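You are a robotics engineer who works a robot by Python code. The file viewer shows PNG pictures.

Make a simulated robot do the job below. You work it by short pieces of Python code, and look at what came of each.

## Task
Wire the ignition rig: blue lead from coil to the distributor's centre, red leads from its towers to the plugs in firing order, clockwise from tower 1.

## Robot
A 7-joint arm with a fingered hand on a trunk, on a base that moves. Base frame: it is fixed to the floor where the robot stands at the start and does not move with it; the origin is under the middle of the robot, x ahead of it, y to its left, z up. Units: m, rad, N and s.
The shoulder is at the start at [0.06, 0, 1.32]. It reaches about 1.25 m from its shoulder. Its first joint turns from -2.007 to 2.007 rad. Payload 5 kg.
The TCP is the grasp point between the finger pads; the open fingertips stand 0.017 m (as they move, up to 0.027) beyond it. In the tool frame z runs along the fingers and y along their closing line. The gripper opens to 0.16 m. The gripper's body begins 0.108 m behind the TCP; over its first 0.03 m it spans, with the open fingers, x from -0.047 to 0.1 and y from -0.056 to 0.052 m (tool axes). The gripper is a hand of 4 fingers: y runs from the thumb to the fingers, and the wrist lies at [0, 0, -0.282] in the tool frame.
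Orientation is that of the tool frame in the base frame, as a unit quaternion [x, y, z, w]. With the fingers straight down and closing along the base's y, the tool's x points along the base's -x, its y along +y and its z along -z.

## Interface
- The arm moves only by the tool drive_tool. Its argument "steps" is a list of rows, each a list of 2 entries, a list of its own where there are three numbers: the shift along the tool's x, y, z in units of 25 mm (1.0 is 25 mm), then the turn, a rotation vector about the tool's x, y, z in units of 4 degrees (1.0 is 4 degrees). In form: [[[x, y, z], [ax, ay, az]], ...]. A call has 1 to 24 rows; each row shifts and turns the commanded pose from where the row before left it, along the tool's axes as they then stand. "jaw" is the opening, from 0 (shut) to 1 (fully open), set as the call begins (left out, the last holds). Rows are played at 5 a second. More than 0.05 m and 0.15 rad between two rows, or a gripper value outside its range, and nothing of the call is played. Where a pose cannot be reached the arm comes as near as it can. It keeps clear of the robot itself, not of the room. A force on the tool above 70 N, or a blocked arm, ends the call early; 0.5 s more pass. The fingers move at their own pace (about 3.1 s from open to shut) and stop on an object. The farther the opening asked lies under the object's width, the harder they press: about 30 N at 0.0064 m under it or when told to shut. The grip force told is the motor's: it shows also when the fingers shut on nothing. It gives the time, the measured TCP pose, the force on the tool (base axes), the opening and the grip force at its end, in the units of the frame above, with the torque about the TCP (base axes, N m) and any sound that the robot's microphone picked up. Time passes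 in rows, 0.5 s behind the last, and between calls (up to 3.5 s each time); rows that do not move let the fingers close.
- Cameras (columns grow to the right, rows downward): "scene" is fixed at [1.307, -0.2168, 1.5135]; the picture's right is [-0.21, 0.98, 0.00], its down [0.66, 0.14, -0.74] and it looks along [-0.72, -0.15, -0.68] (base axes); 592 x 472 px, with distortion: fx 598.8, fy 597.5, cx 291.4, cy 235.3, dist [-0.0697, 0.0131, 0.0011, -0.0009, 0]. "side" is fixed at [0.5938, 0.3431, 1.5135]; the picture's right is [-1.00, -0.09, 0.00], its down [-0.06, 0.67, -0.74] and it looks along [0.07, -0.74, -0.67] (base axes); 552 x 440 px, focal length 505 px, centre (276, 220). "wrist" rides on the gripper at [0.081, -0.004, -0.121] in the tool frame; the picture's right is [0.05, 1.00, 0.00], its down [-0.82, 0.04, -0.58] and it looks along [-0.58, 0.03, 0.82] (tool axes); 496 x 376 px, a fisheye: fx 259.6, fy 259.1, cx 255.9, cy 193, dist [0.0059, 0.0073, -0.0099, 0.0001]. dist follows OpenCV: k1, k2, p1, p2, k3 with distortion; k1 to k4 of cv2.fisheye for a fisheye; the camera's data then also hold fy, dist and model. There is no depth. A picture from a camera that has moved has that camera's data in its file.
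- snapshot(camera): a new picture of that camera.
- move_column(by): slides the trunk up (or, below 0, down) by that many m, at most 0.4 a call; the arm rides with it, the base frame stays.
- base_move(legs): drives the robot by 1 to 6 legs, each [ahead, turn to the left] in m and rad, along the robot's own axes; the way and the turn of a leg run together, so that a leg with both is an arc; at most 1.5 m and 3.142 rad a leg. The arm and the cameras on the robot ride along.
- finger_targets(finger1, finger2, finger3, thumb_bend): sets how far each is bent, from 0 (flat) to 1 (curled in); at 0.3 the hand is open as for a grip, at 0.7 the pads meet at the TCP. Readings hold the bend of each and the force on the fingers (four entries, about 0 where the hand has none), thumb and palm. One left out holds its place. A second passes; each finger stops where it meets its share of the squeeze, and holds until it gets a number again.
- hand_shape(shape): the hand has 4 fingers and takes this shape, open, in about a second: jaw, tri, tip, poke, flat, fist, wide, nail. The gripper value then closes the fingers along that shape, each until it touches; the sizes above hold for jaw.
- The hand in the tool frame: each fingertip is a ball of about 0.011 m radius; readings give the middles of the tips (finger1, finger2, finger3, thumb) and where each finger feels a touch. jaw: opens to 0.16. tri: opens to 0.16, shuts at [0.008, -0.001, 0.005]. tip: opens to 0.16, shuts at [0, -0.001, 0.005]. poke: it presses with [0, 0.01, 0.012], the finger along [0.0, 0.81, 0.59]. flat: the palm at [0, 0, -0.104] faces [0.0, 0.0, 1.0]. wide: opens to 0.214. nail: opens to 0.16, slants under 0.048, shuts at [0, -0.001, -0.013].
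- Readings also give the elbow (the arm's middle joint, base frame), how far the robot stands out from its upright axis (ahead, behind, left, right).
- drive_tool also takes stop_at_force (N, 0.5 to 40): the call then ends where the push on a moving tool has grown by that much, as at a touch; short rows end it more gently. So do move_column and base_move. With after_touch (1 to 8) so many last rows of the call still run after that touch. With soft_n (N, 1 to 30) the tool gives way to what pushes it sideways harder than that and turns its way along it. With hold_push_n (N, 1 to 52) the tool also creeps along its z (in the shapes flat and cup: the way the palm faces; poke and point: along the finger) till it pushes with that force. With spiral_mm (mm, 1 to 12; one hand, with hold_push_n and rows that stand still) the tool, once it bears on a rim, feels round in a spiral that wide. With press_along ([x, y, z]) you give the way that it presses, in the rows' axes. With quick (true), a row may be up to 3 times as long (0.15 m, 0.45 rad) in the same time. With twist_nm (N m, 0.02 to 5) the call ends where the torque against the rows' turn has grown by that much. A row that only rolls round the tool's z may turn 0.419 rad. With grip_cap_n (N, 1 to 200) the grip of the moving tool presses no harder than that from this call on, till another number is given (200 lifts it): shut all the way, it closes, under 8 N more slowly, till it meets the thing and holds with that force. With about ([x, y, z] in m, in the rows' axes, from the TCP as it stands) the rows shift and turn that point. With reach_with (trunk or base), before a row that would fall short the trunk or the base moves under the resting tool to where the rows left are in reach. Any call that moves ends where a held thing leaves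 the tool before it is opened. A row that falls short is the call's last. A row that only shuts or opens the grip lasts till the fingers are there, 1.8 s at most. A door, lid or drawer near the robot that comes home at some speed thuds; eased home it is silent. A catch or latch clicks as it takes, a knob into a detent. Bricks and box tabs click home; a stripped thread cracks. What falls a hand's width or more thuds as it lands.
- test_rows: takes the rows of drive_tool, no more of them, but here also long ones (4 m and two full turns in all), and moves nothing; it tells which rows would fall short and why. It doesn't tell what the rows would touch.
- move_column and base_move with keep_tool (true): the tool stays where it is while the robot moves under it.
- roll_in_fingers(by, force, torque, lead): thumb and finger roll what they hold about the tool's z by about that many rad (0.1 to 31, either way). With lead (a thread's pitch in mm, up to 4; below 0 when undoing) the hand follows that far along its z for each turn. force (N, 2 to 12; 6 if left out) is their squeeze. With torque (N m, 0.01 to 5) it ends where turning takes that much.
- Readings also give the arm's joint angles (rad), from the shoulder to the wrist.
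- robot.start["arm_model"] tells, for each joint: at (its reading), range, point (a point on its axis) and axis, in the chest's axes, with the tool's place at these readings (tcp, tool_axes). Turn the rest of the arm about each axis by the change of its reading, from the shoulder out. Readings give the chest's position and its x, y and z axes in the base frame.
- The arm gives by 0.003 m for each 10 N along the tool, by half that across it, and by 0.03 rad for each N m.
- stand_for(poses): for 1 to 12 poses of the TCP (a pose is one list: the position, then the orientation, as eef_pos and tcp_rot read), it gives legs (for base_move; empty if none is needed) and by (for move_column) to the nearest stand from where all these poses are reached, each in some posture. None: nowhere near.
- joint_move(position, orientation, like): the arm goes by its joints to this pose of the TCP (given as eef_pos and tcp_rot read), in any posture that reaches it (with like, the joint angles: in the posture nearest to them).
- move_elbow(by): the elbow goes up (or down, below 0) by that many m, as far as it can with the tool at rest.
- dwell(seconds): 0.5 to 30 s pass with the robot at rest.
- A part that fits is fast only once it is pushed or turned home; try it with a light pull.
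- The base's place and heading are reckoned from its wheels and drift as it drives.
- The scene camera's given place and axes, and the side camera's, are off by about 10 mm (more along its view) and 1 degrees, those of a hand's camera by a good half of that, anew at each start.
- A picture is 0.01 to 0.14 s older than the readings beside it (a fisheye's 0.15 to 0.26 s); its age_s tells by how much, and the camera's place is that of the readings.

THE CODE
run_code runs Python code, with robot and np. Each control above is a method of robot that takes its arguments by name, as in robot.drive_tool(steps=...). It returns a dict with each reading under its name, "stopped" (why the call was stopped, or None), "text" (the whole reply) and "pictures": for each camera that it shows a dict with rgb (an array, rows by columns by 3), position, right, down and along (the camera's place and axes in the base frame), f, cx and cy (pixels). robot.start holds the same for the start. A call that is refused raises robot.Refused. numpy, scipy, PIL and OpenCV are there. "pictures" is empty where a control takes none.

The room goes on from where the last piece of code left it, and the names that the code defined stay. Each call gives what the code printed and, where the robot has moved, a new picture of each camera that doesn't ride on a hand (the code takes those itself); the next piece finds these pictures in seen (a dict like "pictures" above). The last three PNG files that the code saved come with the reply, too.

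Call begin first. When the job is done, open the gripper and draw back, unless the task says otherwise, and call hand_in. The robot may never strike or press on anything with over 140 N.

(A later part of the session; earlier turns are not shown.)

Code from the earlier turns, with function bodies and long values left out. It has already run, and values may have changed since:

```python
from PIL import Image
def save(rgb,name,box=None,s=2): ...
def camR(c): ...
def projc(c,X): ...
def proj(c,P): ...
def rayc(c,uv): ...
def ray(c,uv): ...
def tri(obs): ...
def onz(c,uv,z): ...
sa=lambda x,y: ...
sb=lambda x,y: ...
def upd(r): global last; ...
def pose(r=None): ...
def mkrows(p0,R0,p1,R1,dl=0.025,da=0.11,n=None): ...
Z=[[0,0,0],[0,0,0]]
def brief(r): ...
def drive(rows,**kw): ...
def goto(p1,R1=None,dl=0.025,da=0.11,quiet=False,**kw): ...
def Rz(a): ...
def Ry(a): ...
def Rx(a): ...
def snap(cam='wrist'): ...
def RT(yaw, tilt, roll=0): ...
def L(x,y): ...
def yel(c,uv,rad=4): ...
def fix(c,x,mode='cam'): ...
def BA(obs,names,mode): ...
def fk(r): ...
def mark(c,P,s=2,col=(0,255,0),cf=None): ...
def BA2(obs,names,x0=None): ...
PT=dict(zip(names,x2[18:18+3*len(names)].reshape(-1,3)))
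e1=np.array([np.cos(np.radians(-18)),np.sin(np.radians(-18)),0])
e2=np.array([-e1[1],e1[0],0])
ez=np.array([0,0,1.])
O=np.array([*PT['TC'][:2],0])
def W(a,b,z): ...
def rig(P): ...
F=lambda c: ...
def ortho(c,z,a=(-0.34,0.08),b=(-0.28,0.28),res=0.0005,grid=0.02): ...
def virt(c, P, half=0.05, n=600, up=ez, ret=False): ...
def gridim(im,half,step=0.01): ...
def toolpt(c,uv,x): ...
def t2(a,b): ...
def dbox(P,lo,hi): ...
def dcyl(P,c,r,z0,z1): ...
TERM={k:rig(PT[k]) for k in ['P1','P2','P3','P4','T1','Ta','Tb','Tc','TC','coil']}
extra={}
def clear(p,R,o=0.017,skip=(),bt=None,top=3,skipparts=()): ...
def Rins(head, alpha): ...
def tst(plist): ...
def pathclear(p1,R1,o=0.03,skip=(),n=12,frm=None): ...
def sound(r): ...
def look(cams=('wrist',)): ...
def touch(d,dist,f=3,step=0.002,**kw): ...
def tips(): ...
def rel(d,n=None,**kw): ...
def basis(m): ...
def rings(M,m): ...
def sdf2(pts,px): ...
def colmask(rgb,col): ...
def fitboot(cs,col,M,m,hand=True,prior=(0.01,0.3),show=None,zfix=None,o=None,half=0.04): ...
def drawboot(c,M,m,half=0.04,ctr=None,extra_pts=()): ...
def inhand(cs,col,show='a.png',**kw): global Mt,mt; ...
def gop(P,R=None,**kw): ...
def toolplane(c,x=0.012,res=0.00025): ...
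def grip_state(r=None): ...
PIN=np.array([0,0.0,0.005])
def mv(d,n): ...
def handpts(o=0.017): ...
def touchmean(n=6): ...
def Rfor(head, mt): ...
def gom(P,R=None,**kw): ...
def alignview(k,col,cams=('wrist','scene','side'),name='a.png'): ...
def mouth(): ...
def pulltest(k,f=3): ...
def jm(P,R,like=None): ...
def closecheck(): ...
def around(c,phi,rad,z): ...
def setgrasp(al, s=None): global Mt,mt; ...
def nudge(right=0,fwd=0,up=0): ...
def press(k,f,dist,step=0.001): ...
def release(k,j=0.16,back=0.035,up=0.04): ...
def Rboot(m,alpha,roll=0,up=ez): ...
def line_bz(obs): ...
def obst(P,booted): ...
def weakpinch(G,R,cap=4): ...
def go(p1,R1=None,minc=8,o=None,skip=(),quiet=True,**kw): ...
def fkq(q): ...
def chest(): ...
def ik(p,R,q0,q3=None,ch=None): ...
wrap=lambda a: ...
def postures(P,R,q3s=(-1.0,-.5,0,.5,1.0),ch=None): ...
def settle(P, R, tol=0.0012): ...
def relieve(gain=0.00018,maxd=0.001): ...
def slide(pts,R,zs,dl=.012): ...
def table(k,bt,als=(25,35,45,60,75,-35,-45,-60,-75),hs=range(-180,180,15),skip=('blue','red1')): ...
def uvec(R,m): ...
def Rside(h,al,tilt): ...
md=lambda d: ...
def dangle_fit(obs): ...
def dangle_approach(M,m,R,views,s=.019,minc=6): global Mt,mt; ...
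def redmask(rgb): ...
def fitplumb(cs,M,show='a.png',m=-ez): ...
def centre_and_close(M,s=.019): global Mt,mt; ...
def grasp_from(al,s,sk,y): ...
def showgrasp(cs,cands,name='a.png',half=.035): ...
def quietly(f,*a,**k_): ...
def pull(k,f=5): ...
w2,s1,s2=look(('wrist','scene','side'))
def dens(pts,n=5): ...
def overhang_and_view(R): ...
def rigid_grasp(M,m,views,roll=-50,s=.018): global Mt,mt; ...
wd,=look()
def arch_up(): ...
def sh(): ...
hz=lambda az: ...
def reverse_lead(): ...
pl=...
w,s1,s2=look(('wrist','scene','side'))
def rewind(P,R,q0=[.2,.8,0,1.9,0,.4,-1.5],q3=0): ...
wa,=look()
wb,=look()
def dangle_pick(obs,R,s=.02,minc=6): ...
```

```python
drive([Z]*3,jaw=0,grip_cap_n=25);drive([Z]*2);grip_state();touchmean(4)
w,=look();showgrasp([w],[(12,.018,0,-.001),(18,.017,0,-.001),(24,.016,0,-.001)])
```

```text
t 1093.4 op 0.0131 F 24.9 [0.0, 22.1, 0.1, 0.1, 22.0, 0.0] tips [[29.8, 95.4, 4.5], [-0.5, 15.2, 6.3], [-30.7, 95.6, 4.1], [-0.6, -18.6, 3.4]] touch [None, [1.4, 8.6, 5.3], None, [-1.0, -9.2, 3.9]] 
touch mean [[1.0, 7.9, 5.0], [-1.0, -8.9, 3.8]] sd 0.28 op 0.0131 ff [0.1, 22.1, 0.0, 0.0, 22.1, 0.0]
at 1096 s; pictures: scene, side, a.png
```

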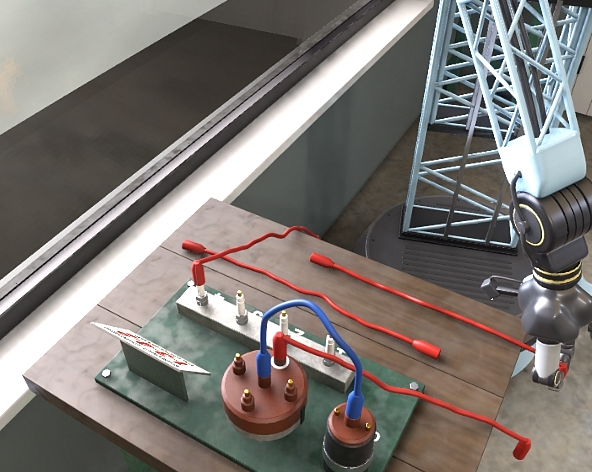

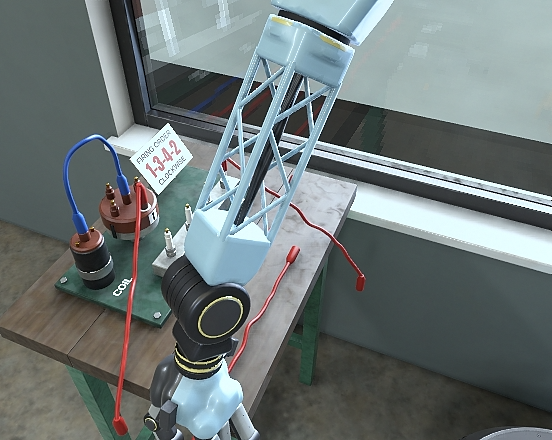

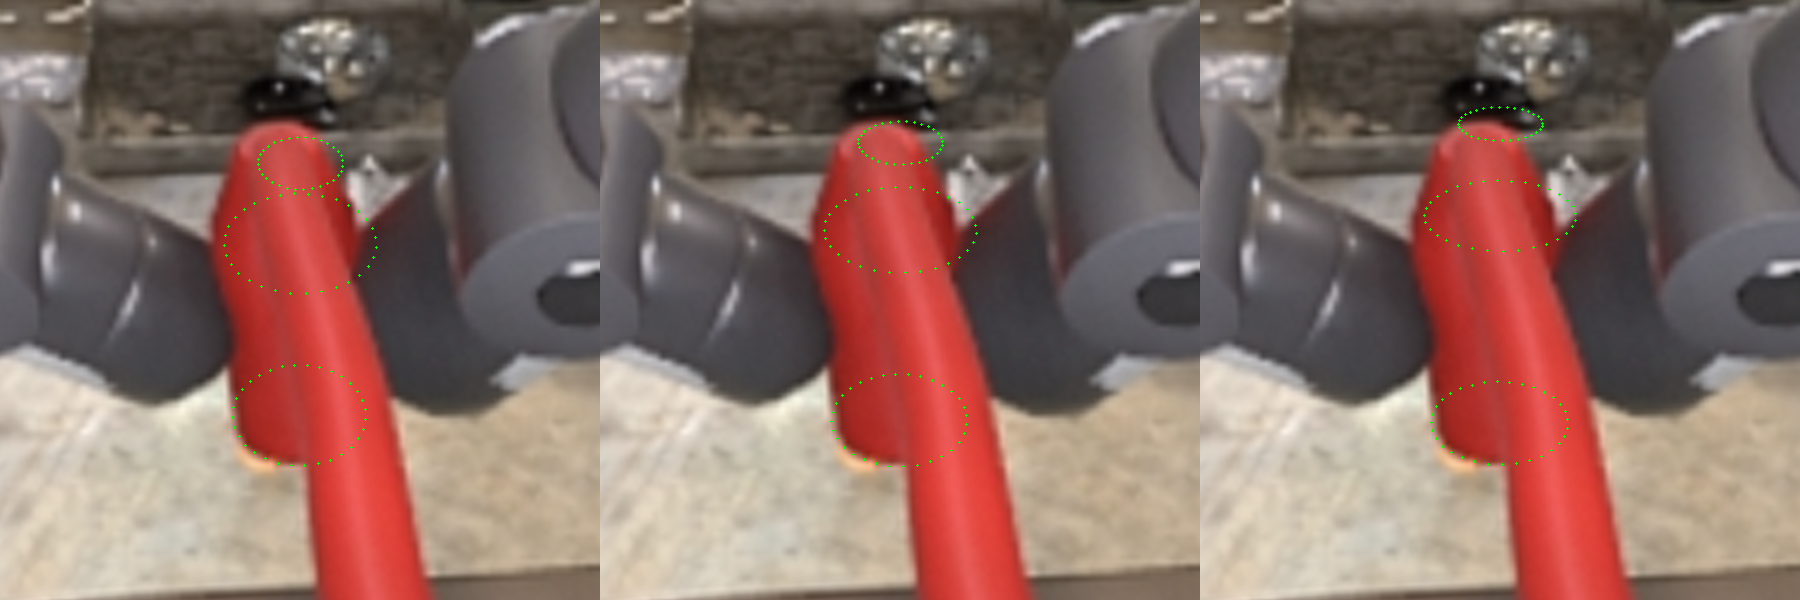

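```python
Mt,mt=grasp_from(18,.017,-2,-.0001)
gop(W(-.298,.316,.83),dl=.012)
gop(W(-.29,.29,.93),Rins(85,18),dl=.02)
gop(W(-.265,.235,1.03),Rins(80,18),dl=.02)
upd(robot.dwell(seconds=2.0))
gop(W(-.20,.165,1.08),Rins(62,18),dl=.02)
gop(W(-.125,.08,1.09),Rins(35,18),dl=.02)
gop(W(-.10,-.02,1.09),Rins(12,18),dl=.02)
gop(W(-.105,-.1045,1.07),Rins(5,18),dl=.02)
w,s1,s2=look(('wrist','scene','side'));grip_state()
showgrasp([w,s1],[(12,.018,-2,-.0001),(18,.017,-2,-.0001),(24,.016,-2,-.0001)])
```

```text
at [-0.2992  0.3156  0.83  ] err 1.3mm 0.0deg clr (24.7, 'i1', 'table') F [0.2, 0.2, -1.2] q [0.501, 1.201, 0.62, 1.763, -0.909, 0.33, -2.126] elb [-0.45 -0.02  1.47]  
at [-0.2904  0.2899  0.9294] err 0.7mm 0.1deg clr (49.3, 'ttip', 'table') F [-0.1, -0.6, 0.8] q [0.628, 1.073, 0.75, 1.833, -0.84, 0.454, -2.192] elb [-0.48 -0.07  1.53]  
at [-0.2657  0.2356  1.032 ] err 2.2mm 0.2deg clr (116.1, 'i1', 'table') F [0.5, -0.8, -0.4] q [0.787, 0.951, 0.88, 1.845, -0.73, 0.59, -2.246] elb [-0.53 -0.12  1.59]  
at [-0.1994  0.1645  1.0776] err 2.6mm 0.3deg clr (152.4, 't', 'blue') F [0.1, -0.2, 0.0] q [0.846, 0.892, 0.852, 1.752, -0.632, 0.62, -2.112] elb [-0.55 -0.13  1.61]  
at [-0.1245  0.0793  1.0926] err 2.8mm 0.2deg clr (96.4, 'ttip', 'blue') F [-0.1, 0.7, 0.0] q [0.794, 0.859, 0.682, 1.62, -0.564, 0.593, -1.799] elb [-0.55 -0.11  1.62]  
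at [-0.101  -0.0199  1.089 ] err 1.4mm 0.4deg clr (79.9, 'i3', 'blue') F [0.3, 0.0, 0.4] q [0.764, 0.829, 0.506, 1.574, -0.515, 0.555, -1.518] elb [-0.56 -0.11  1.63]  
at [-0.1043 -0.1046  1.0692] err 1.0mm 0.2deg clr (73.2, 'i3', 'blue') F [0.6, -1.6, -0.8] q [0.838, 0.859, 0.469, 1.552, -0.499, 0.536, -1.517] elb [-0.56 -0.14  1.62]  
  t 1110.7 op 0.0131 F 24.9 [0.1, 21.8, 0.0, 0.0, 21.8, 0.1] tips [[29.8, 95.4, 4.5], [-0.5, 15.2, 6.3], [-29.2, 95.3, 4.2], [-0.6, -18.6, 3.4]] touch [None, [0.3, 7.4, 5.4], None, [-0.4, -8.6, 3.8]]
at 1111 s; pictures: scene, side, a.png
```

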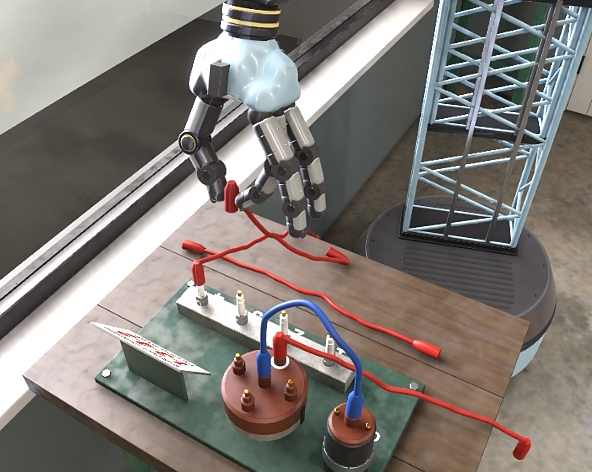

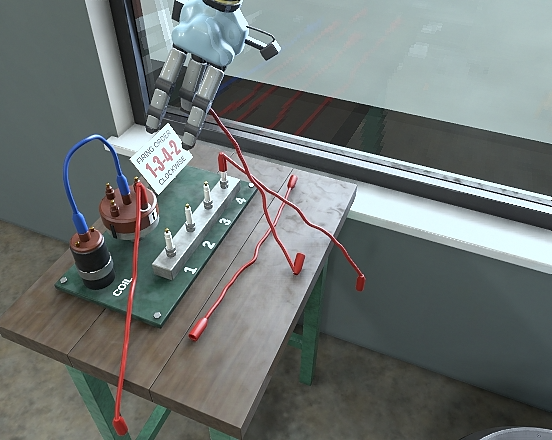

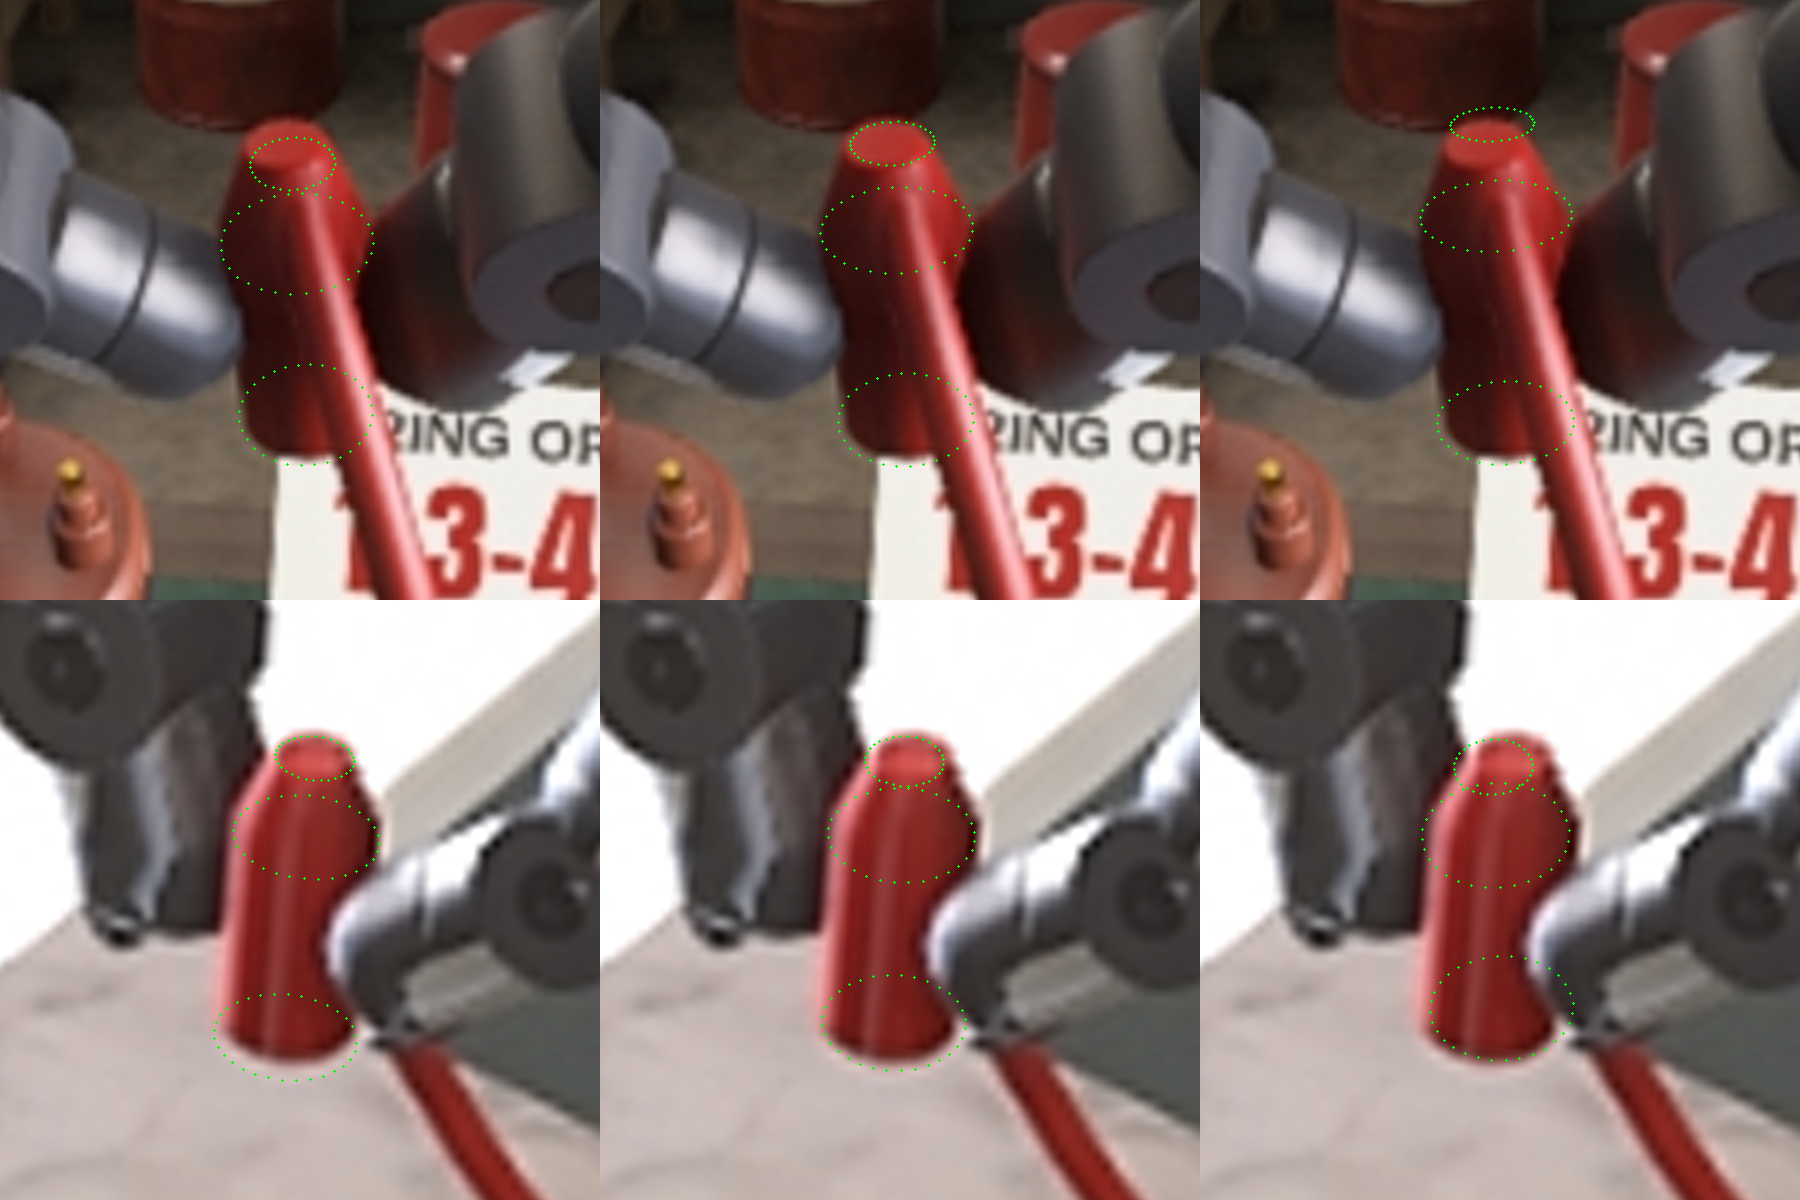

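```python
Mt,mt=grasp_from(17,.0165,-2,.0002)
k='P3';Ri=Rfor(10,mt)
gom(PT[k]+.09*ez,Ri,dl=.012)
gom(PT[k]+.03*ez,Ri,dl=.01)
gom(PT[k]+.007*ez,Ri,skip=(k,),dl=.006,stop_at_force=5)
cs=alignview(k,'red')
```

```text
at [-0.1052 -0.1053  1.0047] err 0.8mm 0.3deg clr (62.1, 'i3', 'T1') F [0.2, -0.9, -0.2] q [0.869, 0.969, 0.499, 1.52, -0.518, 0.506, -1.616] elb [-0.55 -0.16  1.58]  
   mouth [-0.1053 -0.1052  0.9885]
at [-0.1064 -0.1046  0.946 ] err 1.5mm 0.5deg clr (25.8, 't', 'P4') F [-0.6, -0.1, 0.9] q [0.852, 1.054, 0.471, 1.496, -0.541, 0.45, -1.62] elb [-0.52 -0.17  1.54]  
   mouth [-0.1065 -0.1043  0.9298]
at [-0.104  -0.1047  0.9223] err 1.1mm 0.2deg clr (10.1, 't', 'P4') F [-0.3, 0.6, 0.4] q [0.831, 1.084, 0.442, 1.484, -0.552, 0.417, -1.6] elb [-0.51 -0.17  1.52]  
   mouth [-0.1041 -0.1045  0.9061]
at 1117 s; pictures: scene, side, a.png
```

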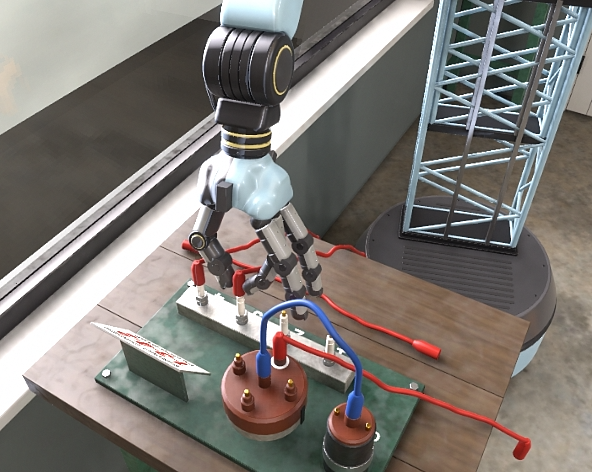

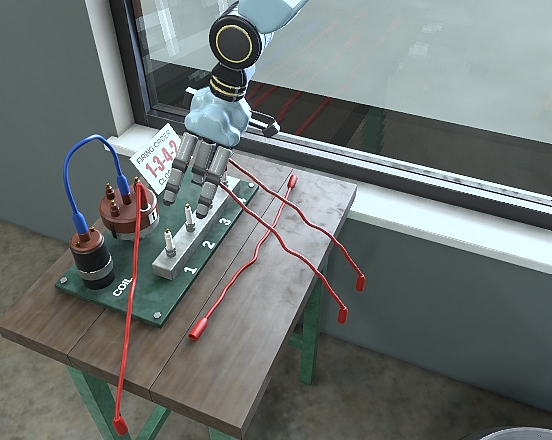

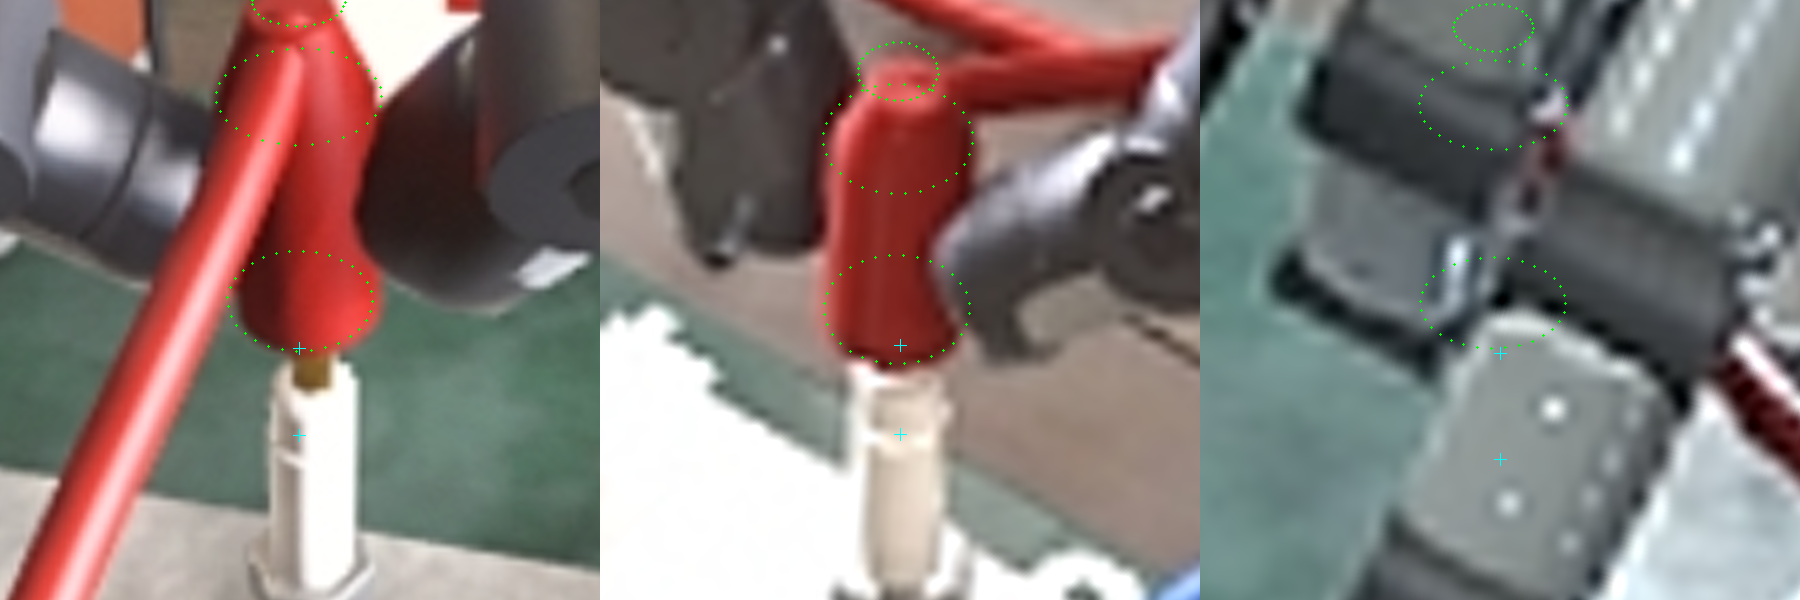

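```python
def seat(k):
    r=press(k,4,.022);d=(rig(mouth())-TERM[k])[2]
    if d>-.003: print('stopped high');return False
    relieve()
    for f in (12,16):
        r=press(k,f,.014,.0006)
        if r.get('heard'): return True
        relieve()
    return False
nudge(right=0.2,fwd=-1.3,up=-1)
ok=seat(k);print(ok)
cs=alignview(k,'red')
```

```text
press 4 mouth-PT [-0.3 -1.  -6.1] F [-1.8, 0.9, -0.5] T [0.01, 0.02, 0.0] ff [0.0, 23.7, 0.1, 0.0, 23.9, 0.0] HEARD None | stopped in row 14: the force on the tool
  side force [-2.   0.   0.4] shift [-0.36  0.01  0.  ]
press 12 mouth-PT [ -0.8  -0.8 -14.8] F [-1.2, -1.3, 12.1] T [-0.05, -0.03, -0.02] ff [0.0, 24.4, 0.0, 0.0, 26.4, 0.0] HEARD snap | 
True
at 1128 s; pictures: scene, side, a.png
```

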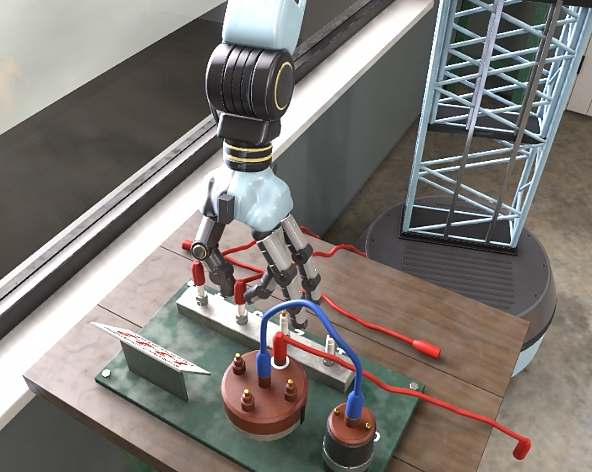

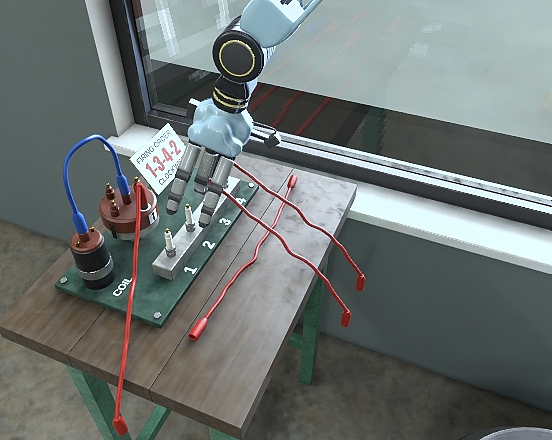

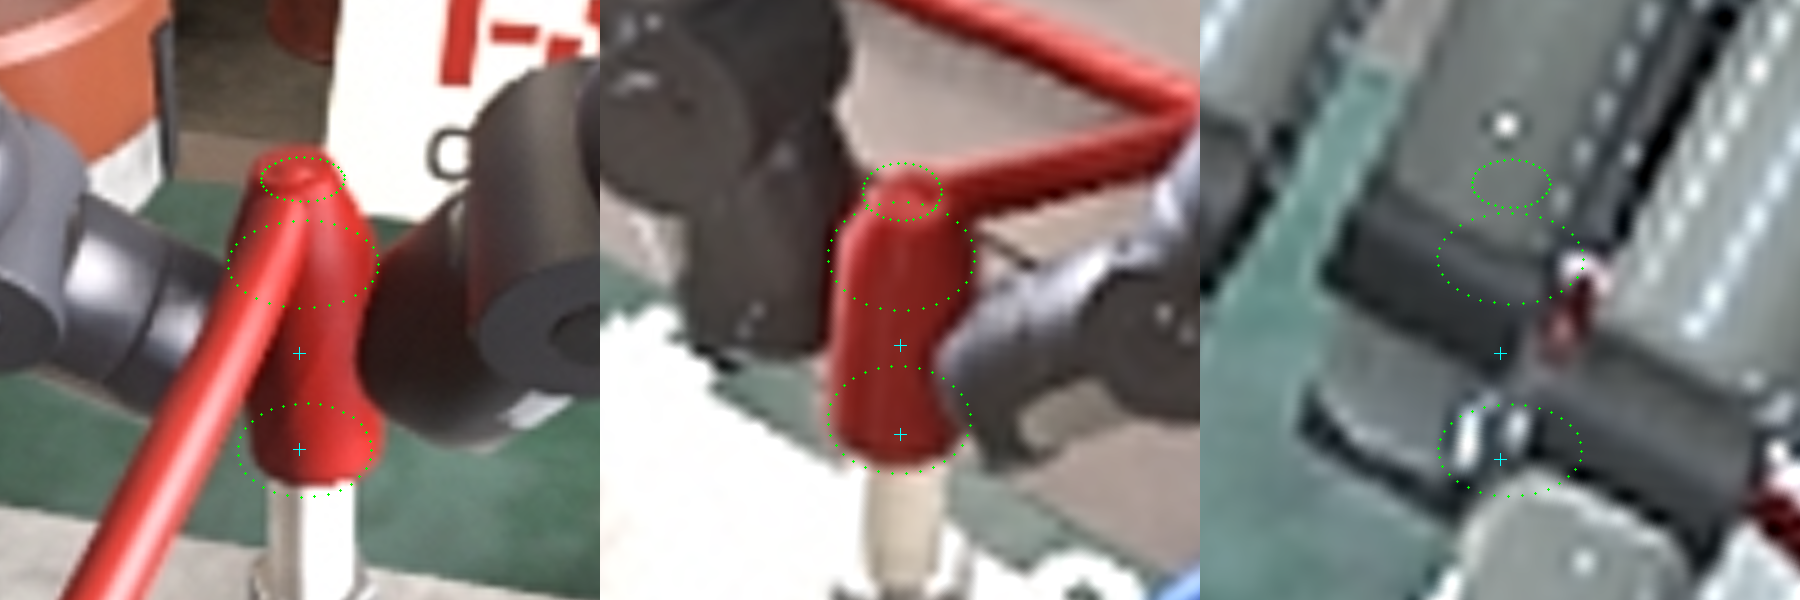

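```python
def pull(k,f=5):
    fz=upd(robot.dwell(seconds=.6))['mean force'][2];z0=mouth()[2]
    p,R=pose();r=drive(mkrows(p,R,p+.010*ez,R,n=20),stop_at_force=min(40,max(fz,0)+f))
    print('pull from Fz',fz,': rose',round((mouth()[2]-z0)*1000,1),'stopped' if r['stopped'] else 'NOT STOPPED',r['contact_force'],r.get('heard'))
    p,R=pose();r=drive(mkrows(p,R,p-.008*ez,R,n=12),stop_at_force=6)
    print('reseat',((rig(mouth())-TERM[k])*1000).round(1),r.get('heard'))
pull(k)
release(k,back=0.005,up=0.06)
gop(W(-.17,-.06,1.0),Rins(10,5))
gop(W(-.22,.10,.95),Rins(10,5))
w2,s1,s2=look(('wrist','scene','side'))
Image.fromarray(ortho(w2,.806,a=(-.38,-.08),b=(-.22,.30),res=.0005)).save('b.png')
```

```text
pull from Fz 12.31 : rose 1.9 NOT STOPPED [-0.3, -3.4, -6.2] None
reseat [ -0.8  -0.  -13.4] None
  t 1137.8 op 0.0279 F 0.0 [0.0, 0.0, 0.1, 0.1, 0.0, 0.0] tips [[29.4, 121.4, -12.6], [0.9, 22.9, 5.5], [-29.1, 123.4, -13.3], [0.2, -23.9, 3.8]] touch [] 
Traceback (most recent call last):
  File "code141", line 9, in <module>
    release(k,back=0.005,up=0.06)
    ~~~~~~~^^^^^^^^^^^^^^^^^^^^^^
  File "code56", line 5, in release
    go(p-back*hd+up*ez,R,skip=(k,),dl=0.008,minc=2,stop_at_force=8)
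    ~~^^^^^^^^^^^^^^^^^^^^^^^^^^^^^^^^^^^^^^^^^^^^^^^^^^^^^^^^^^^^^
  File "code63", line 7, in go
    if pc[0]<minc: raise Exception(f'path too close {pc}')
                   ^^^^^^^^^^^^^^^^^^^^^^^^^^^^^^^^^^^^^^^
Exception: path too close (-6.4, 't', 'P4', np.float64(0.0))
at 1138 s; pictures: scene, side
```

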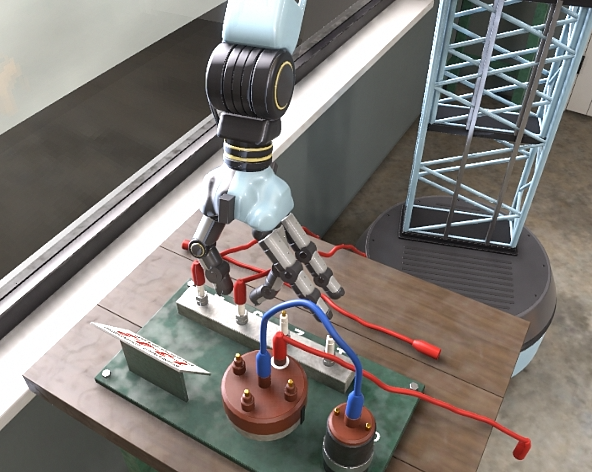

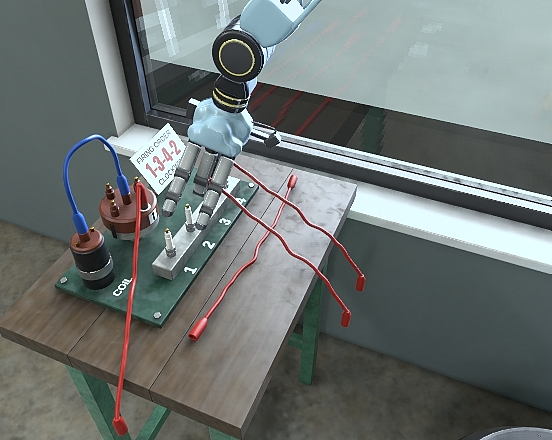

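```python
p,R=pose();go(p+.06*ez,R,skip=('P3','P4','red4'),dl=.008,minc=2,stop_at_force=5)
extra['red3']=(dens(np.array([[-.105,-.1045,.925],[-.2,-.075,.868],[-.3,-.045,.822],[-.35,-.03,.805],[-.42,-.005,.765],[-.42,-.005,.73]])),.006)
gop(W(-.17,-.06,1.0),Rins(10,5))
gop(W(-.22,.10,.95),Rins(10,5))
w2,s1,s2=look(('wrist','scene','side'))
Image.fromarray(ortho(w2,.806,a=(-.38,-.08),b=(-.22,.30),res=.0005)).save('b.png')
```

```text
at [-0.1063 -0.1043  0.9618] err 1.9mm 0.0deg clr (17.2, 'i3', 'P2') F [0.3, -0.5, 0.3] q [0.852, 1.025, 0.468, 1.511, -0.538, 0.454, -1.607] elb [-0.53 -0.17  1.55]  
at [-0.169  -0.0617  0.9996] err 2.0mm 0.3deg clr (18.6, 'ttip', 'P3') F [-0.4, 0.1, 0.2] q [0.757, 0.913, 0.433, 1.587, -0.511, 0.667, -1.522] elb [-0.53 -0.12  1.6 ]  
at [-0.2214  0.1012  0.9515] err 2.4mm 0.1deg clr (68.3, 'nail', 'P3') F [0.9, 0.3, 0.4] q [0.487, 0.895, 0.335, 1.752, -0.545, 0.492, -1.239] elb [-0.51 -0.01  1.6 ]
at 1145 s; pictures: scene, side, b.png
```

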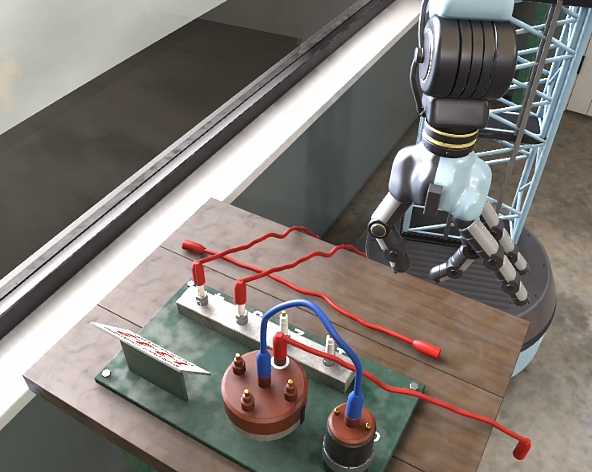

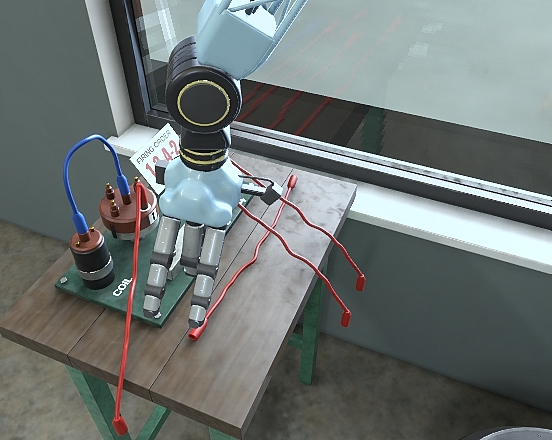

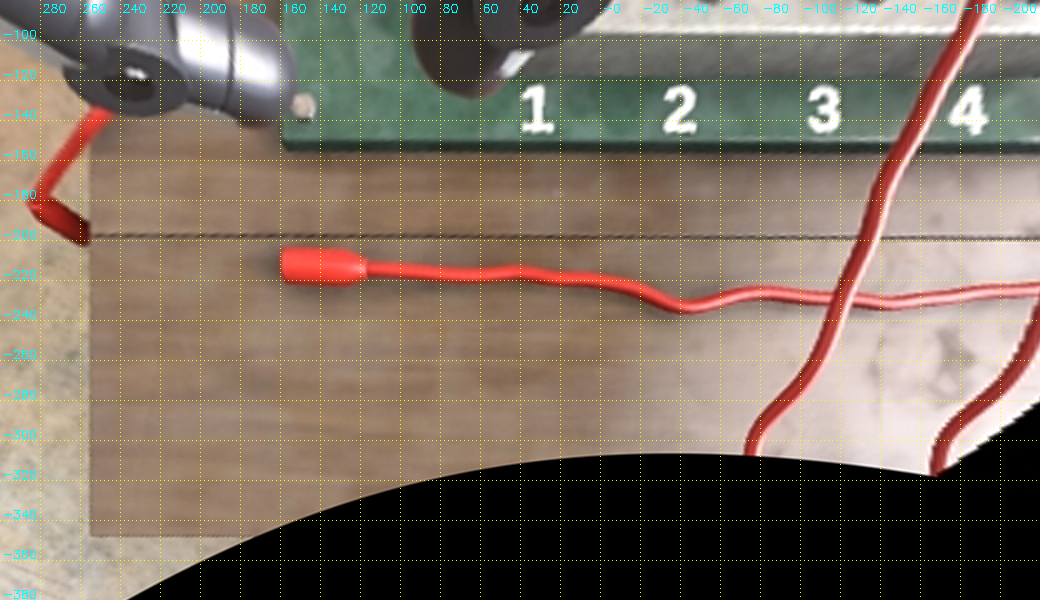

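```python
R=Rins(90,0)
gop(W(-.216,.143,.88),R)
wb,=look()
M,m=fitboot([wb],'red',W(-.215,.160,.8085),e2,show='b.png',zfix=.8085,o=.03,prior=(.003,.1));print(rig(M),rig(O+m))
G=W(-.2155,.143,.8085)
print('G vs fit',rig(M-.017*m))
weakpinch(G,R)
rel(.001*ez,n=1);grip_state()
ok=slide([(-.235,.18),(-.262,.215),(-.285,.25),(-.298,.29),(-.303,.335)],R,.8148)
w,=look();save(w['rgb'],'c.png')
```

```text
at [-0.2161  0.142   0.8795] err 1.1mm 0.5deg clr (61.3, 'nail', 'board') F [-0.5, 0.9, 0.3] q [0.595, 1.138, 0.606, 1.606, -0.909, 0.709, -2.363] elb [-0.46 -0.06  1.5 ]  
[-0.2154  0.1548  0.8134] [0.0396 0.9992 0.0033]
G vs fit [-0.216   0.1378  0.8134]
at [-0.2156  0.143   0.8257] err 0.3mm 0.1deg clr (12.5, 'nail', 'table') F [-0.4, -0.1, -1.4] q [0.562, 1.213, 0.56, 1.567, -0.953, 0.654, -2.332] elb [-0.45 -0.05  1.46]  
touch: moved 12.8 pin [-0.215   0.1439  0.8129] F [-0.4, 0.9, -0.1] ff [0.0, 4.2, 0.1, 0.1, 4.1, 0.0] op 0.0214 | stopped in row 11: the force on the tool changed by as much as was asked; the commanded pose now lies on the row's line, as far along as the tool got {'touch': [None, [0.0001, 0.0063, 0.0059], None, [-0.0008, -0.0106, 0.0059]], 'stopped in row 11': "the force on the tool changed by as much as was asked; the commanded pose now lies on the row's line, as far along as the tool got"}
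  t 1153.9 op 0.0176 F 4.4 [0.0, 1.8, 0.0, 0.1, 3.0, 0.1] tips [[29.7, 112.8, -5.3], [-0.7, 14.8, 5.1], [-31.0, 104.4, -1.5], [-0.4, -19.6, 2.8]] touch [None, [-0.1, 6.8, 8.0], None, [-1.1, -10.2, 6.8]] 
rel [0. 0. 1.] pin [-0.2155  0.1434  0.8128] F [0.3, -0.2, 1.4] ff [0.0, 1.8, 0.0, 0.1, 2.8, 0.0] op 0.0176 3.8 |  {'touch': [None, [0.0004, 0.0068, 0.0073], None, [-0.0012, -0.0101, 0.0072]]}
  t 1154.2 op 0.0176 F 3.8 [0.0, 1.8, 0.0, 0.1, 2.8, 0.0] tips [[29.7, 112.8, -5.3], [-0.7, 14.8, 5.1], [-29.5, 105.2, -1.5], [-0.4, -19.6, 2.8]] touch [None, [0.4, 6.8, 7.3], None, [-1.2, -10.1, 7.2]] 
at [-0.2354  0.1814  0.8147] err 1.5mm 0.1deg clr (-0.7, 'nail', 'table') F [-0.2, -0.3, -0.5] q [0.496, 1.21, 0.534, 1.597, -0.965, 0.616, -2.25] elb [-0.44 -0.02  1.47]  
   op 0.0172 [0.1, 1.9, 0.0, 0.0, 1.9, 0.1]
at [-0.263   0.2139  0.8159] err 1.8mm 0.5deg clr (1.2, 'nail', 'table') F [0.1, 0.4, -0.8] q [0.436, 1.185, 0.511, 1.655, -0.983, 0.578, -2.168] elb [-0.45  0.01  1.48]  
   op 0.0172 [0.0, 1.8, 0.0, 0.0, 1.9, 0.1]
at [-0.2845  0.2493  0.8165] err 1.9mm 0.2deg clr (1.3, 'nail', 'table') F [0.0, -2.0, 1.7] q [0.372, 1.171, 0.492, 1.688, -0.986, 0.552, -2.082] elb [-0.45  0.04  1.48]  
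   op 0.0147 [0.1, 2.0, 0.1, 0.0, 3.2, 0.1]
at [-0.2983  0.2894  0.8142] err 0.9mm 0.5deg clr (2.3, 'nail', 'table') F [-0.1, 0.1, -0.2] q [0.305, 1.178, 0.496, 1.674, -0.972, 0.564, -2.032] elb [-0.45  0.07  1.48]  
   op 0.0127 [0.1, 1.7, 0.1, 0.1, 1.9, 0.0]
at [-0.3018  0.3371  0.8139] err 2.6mm 0.1deg clr (20.5, 'ttip', 'table') F [0.1, -0.6, 0.1] q [0.246, 1.192, 0.513, 1.639, -0.972, 0.586, -1.981] elb [-0.45  0.1   1.47]  
   op 0.0127 [0.0, 1.7, 0.0, 0.0, 1.8, 0.0]
at 1161 s; pictures: scene, side, b.png, c.png
```

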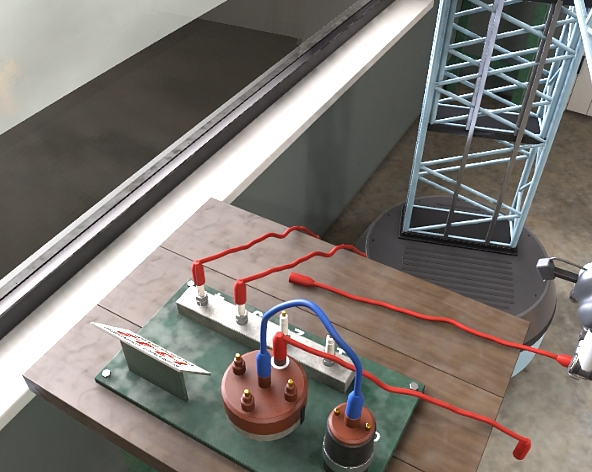

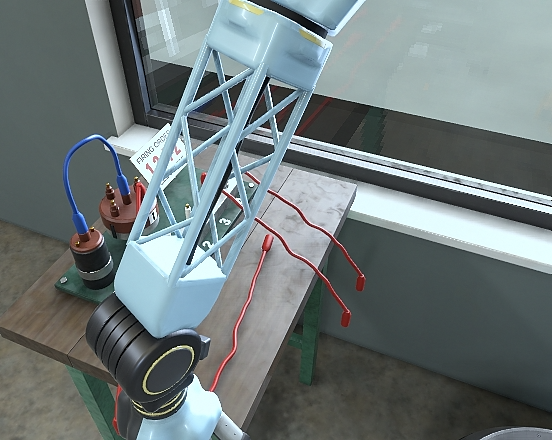

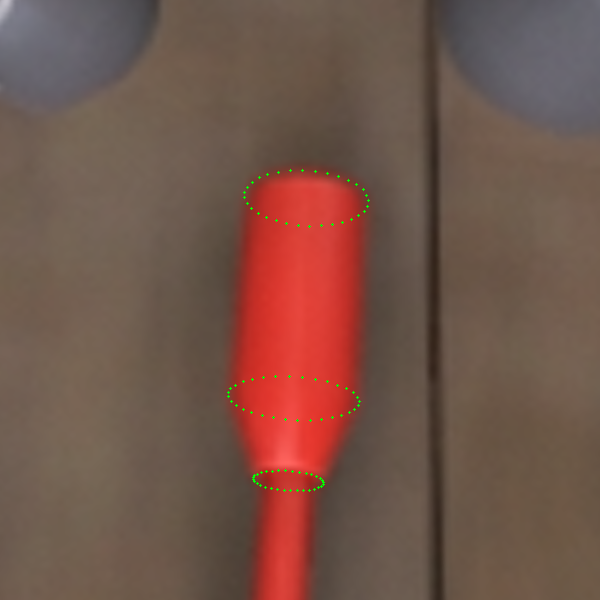

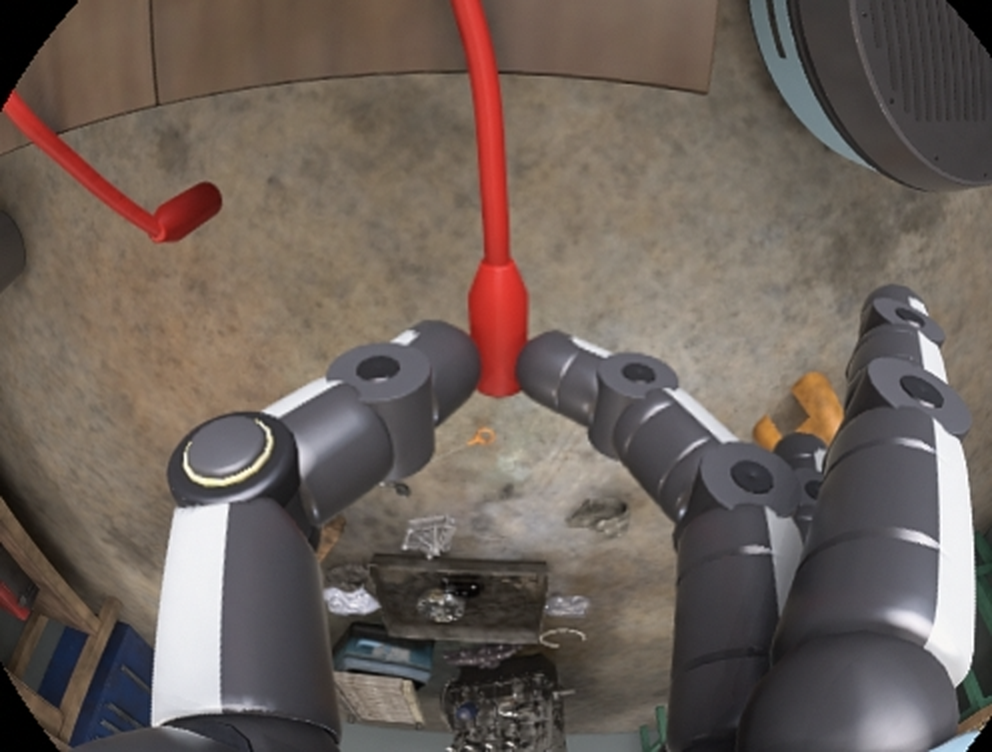

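```python
gop(W(-.303,.343,.802),R,dl=.006)
drive([Z]*3,jaw=0.2);drive([Z]*3);upd(robot.dwell(seconds=1.0))
wt,=look()
gop(W(-.303,.34,.87),R,dl=.015)
gop(W(-.35,.35,.96),Rins(40,5))
m=np.cos(.3)*e2-np.sin(.3)*ez;G=W(-.308,.332,.788)
R2=Rboot(m,40,-50);u=uvec(R2,m)
rewind(G+.085*u+.10*ez,R2,q0=[.3,1.0,.3,2.2,-.4,-.8,-.2],q3=.3)
gop(G+.075*u,R2);w1,=look()
gop(G+.045*u,R2,dl=.015);wb,=look()
M,m=fitboot([wt,w1,wb],'red',G+.019*m,m,show='a.png',o=.032);print(rig(M),rig(O+m),np.degrees(np.arcsin(m[2])))
```

```text
at [-0.3031  0.3434  0.8018] err 0.4mm 0.1deg clr (57.1, 'i1', 'table') F [1.2, 0.2, 0.2] q [0.232, 1.211, 0.506, 1.623, -0.977, 0.579, -1.974] elb [-0.44  0.11  1.46]  
at [-0.3023  0.3386  0.8701] err 1.6mm 0.1deg clr (60.6, 'i1', 'table') F [-0.3, -0.5, -0.2] q [0.274, 1.105, 0.559, 1.688, -0.925, 0.634, -2.007] elb [-0.46  0.09  1.51]  
at [-0.3514  0.3503  0.9588] err 1.9mm 0.1deg clr (87.2, 'i1', 'table') F [-0.5, 0.4, -0.8] q [0.147, 0.834, 0.401, 1.908, -0.674, 0.443, -1.223] elb [-0.53  0.13  1.63]  
(array([ 0.3032,  0.9738,  0.3   ,  2.3012, -0.4712, -0.8558,  0.0184]), array([-0.4852,  0.0637,  1.5672]))
jm at [-0.3741  0.3485  0.9403] q [0.309, 0.977, 0.305, 2.299, -0.475, -0.853, 0.016] elbow [0.4827, -0.1205, 1.5647]  
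at [-0.3647  0.346   0.8343] err 0.8mm 0.3deg clr (69.3, 't', 'table') F [-0.3, -0.6, 0.4] q [0.288, 1.21, 0.257, 2.152, -0.499, -0.93, -0.031] elb [-0.44  0.07  1.46]  
at [-0.3402  0.3401  0.8163] err 2.4mm 0.5deg clr (47.3, 't', 'table') F [-0.1, -0.4, -0.3] q [0.3, 1.243, 0.246, 2.08, -0.543, -0.892, -0.012] elb [-0.43  0.06  1.44]  
[-0.3068  0.3499  0.7827] [-0.1305  0.946  -0.2967] -17.261072670869346
at 1177 s; pictures: scene, side, a.png
```

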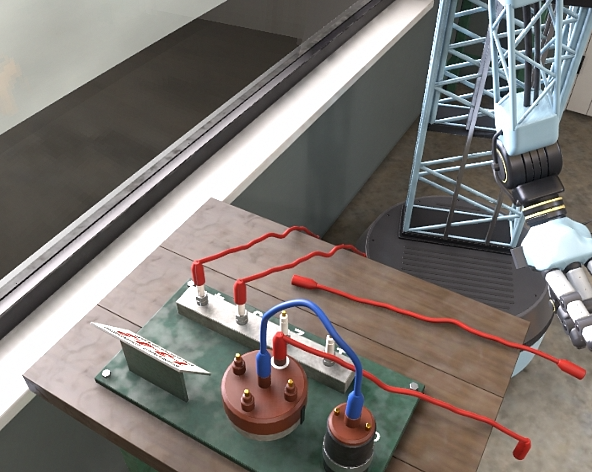

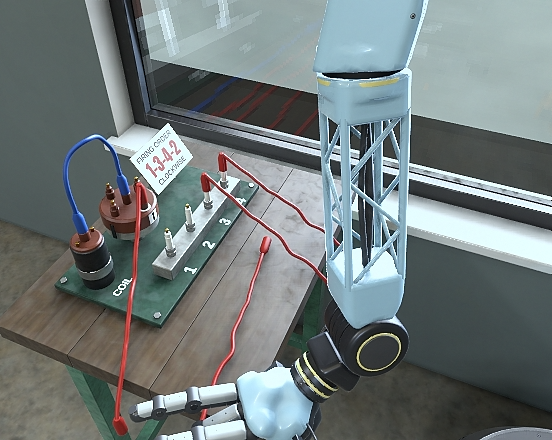

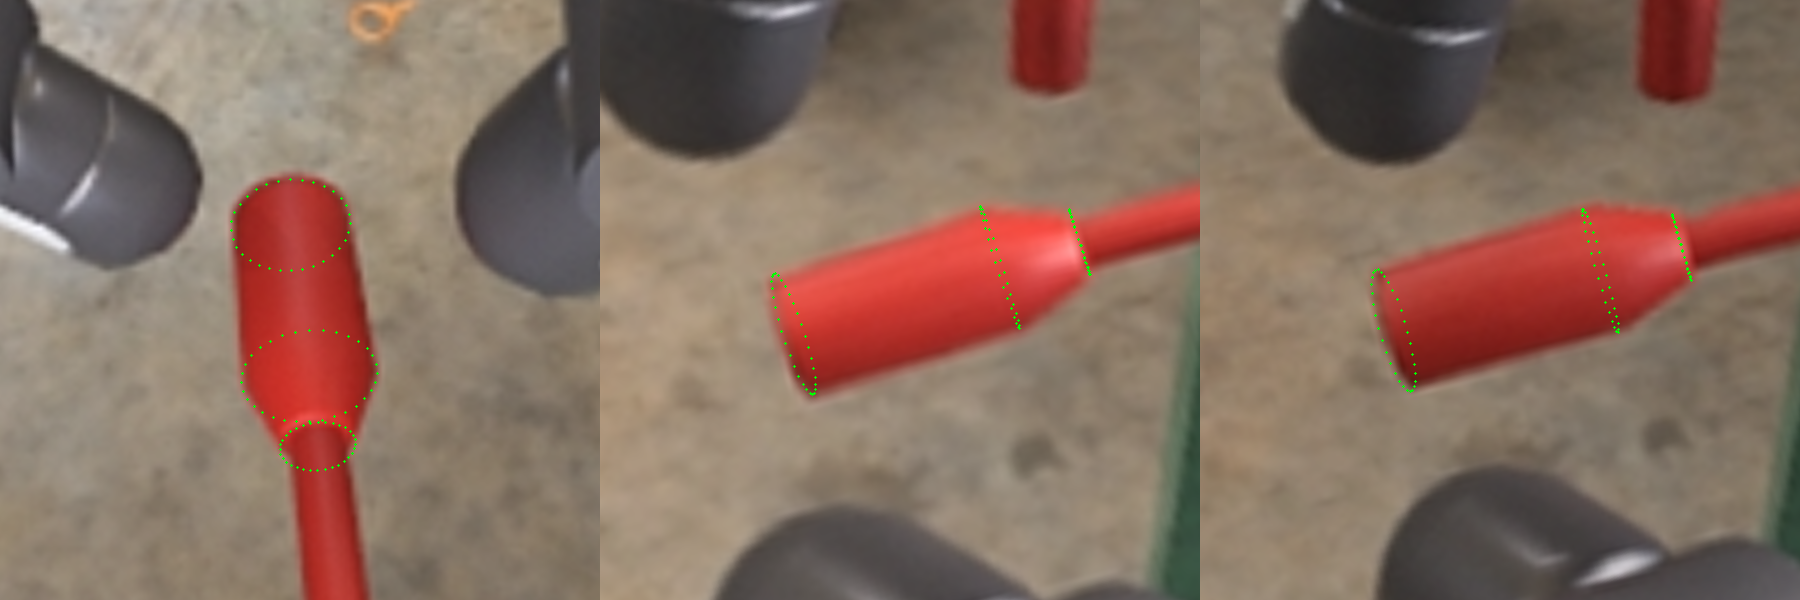

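```python
print(clear(M-.018*m-Rboot(m,40,-45)@PIN,Rboot(m,40,-45),.032))
off=rigid_grasp(M,m,[wt,wb],roll=-45)
wd,=look();save(wd['rgb'],'b.png')
```

```text
[(4.4, 't', 'table'), (20.8, 'palm', 'table'), (51.2, 'ttip', 'table')]
at [-0.3177  0.3348  0.7969] err 2.7mm 0.3deg clr (15.9, 't', 'table') F [0.0, 0.3, -1.3] q [0.382, 1.265, 0.279, 1.953, -0.812, -0.675, 0.152] elb [-0.43  0.03  1.43]  
Traceback (most recent call last):
  File "code145", line 3, in <module>
    off=rigid_grasp(M,m,[wt,wb],roll=-45)
  File "code129", line 6, in rigid_grasp
    gop(G+.015*u,R,dl=.01);gop(G,R,dl=.006,stop_at_force=5,minc=5)
                           ~~~^^^^^^^^^^^^^^^^^^^^^^^^^^^^^^^^^^^^
  File "code23", line 5, in gop
    return go(P-R@PIN,R,**kw)
  File "code63", line 7, in go
    if pc[0]<minc: raise Exception(f'path too close {pc}')
                   ^^^^^^^^^^^^^^^^^^^^^^^^^^^^^^^^^^^^^^^
Exception: path too close (4.4, 't', 'table', np.float64(1.0))
at 1179 s; pictures: scene, side
```

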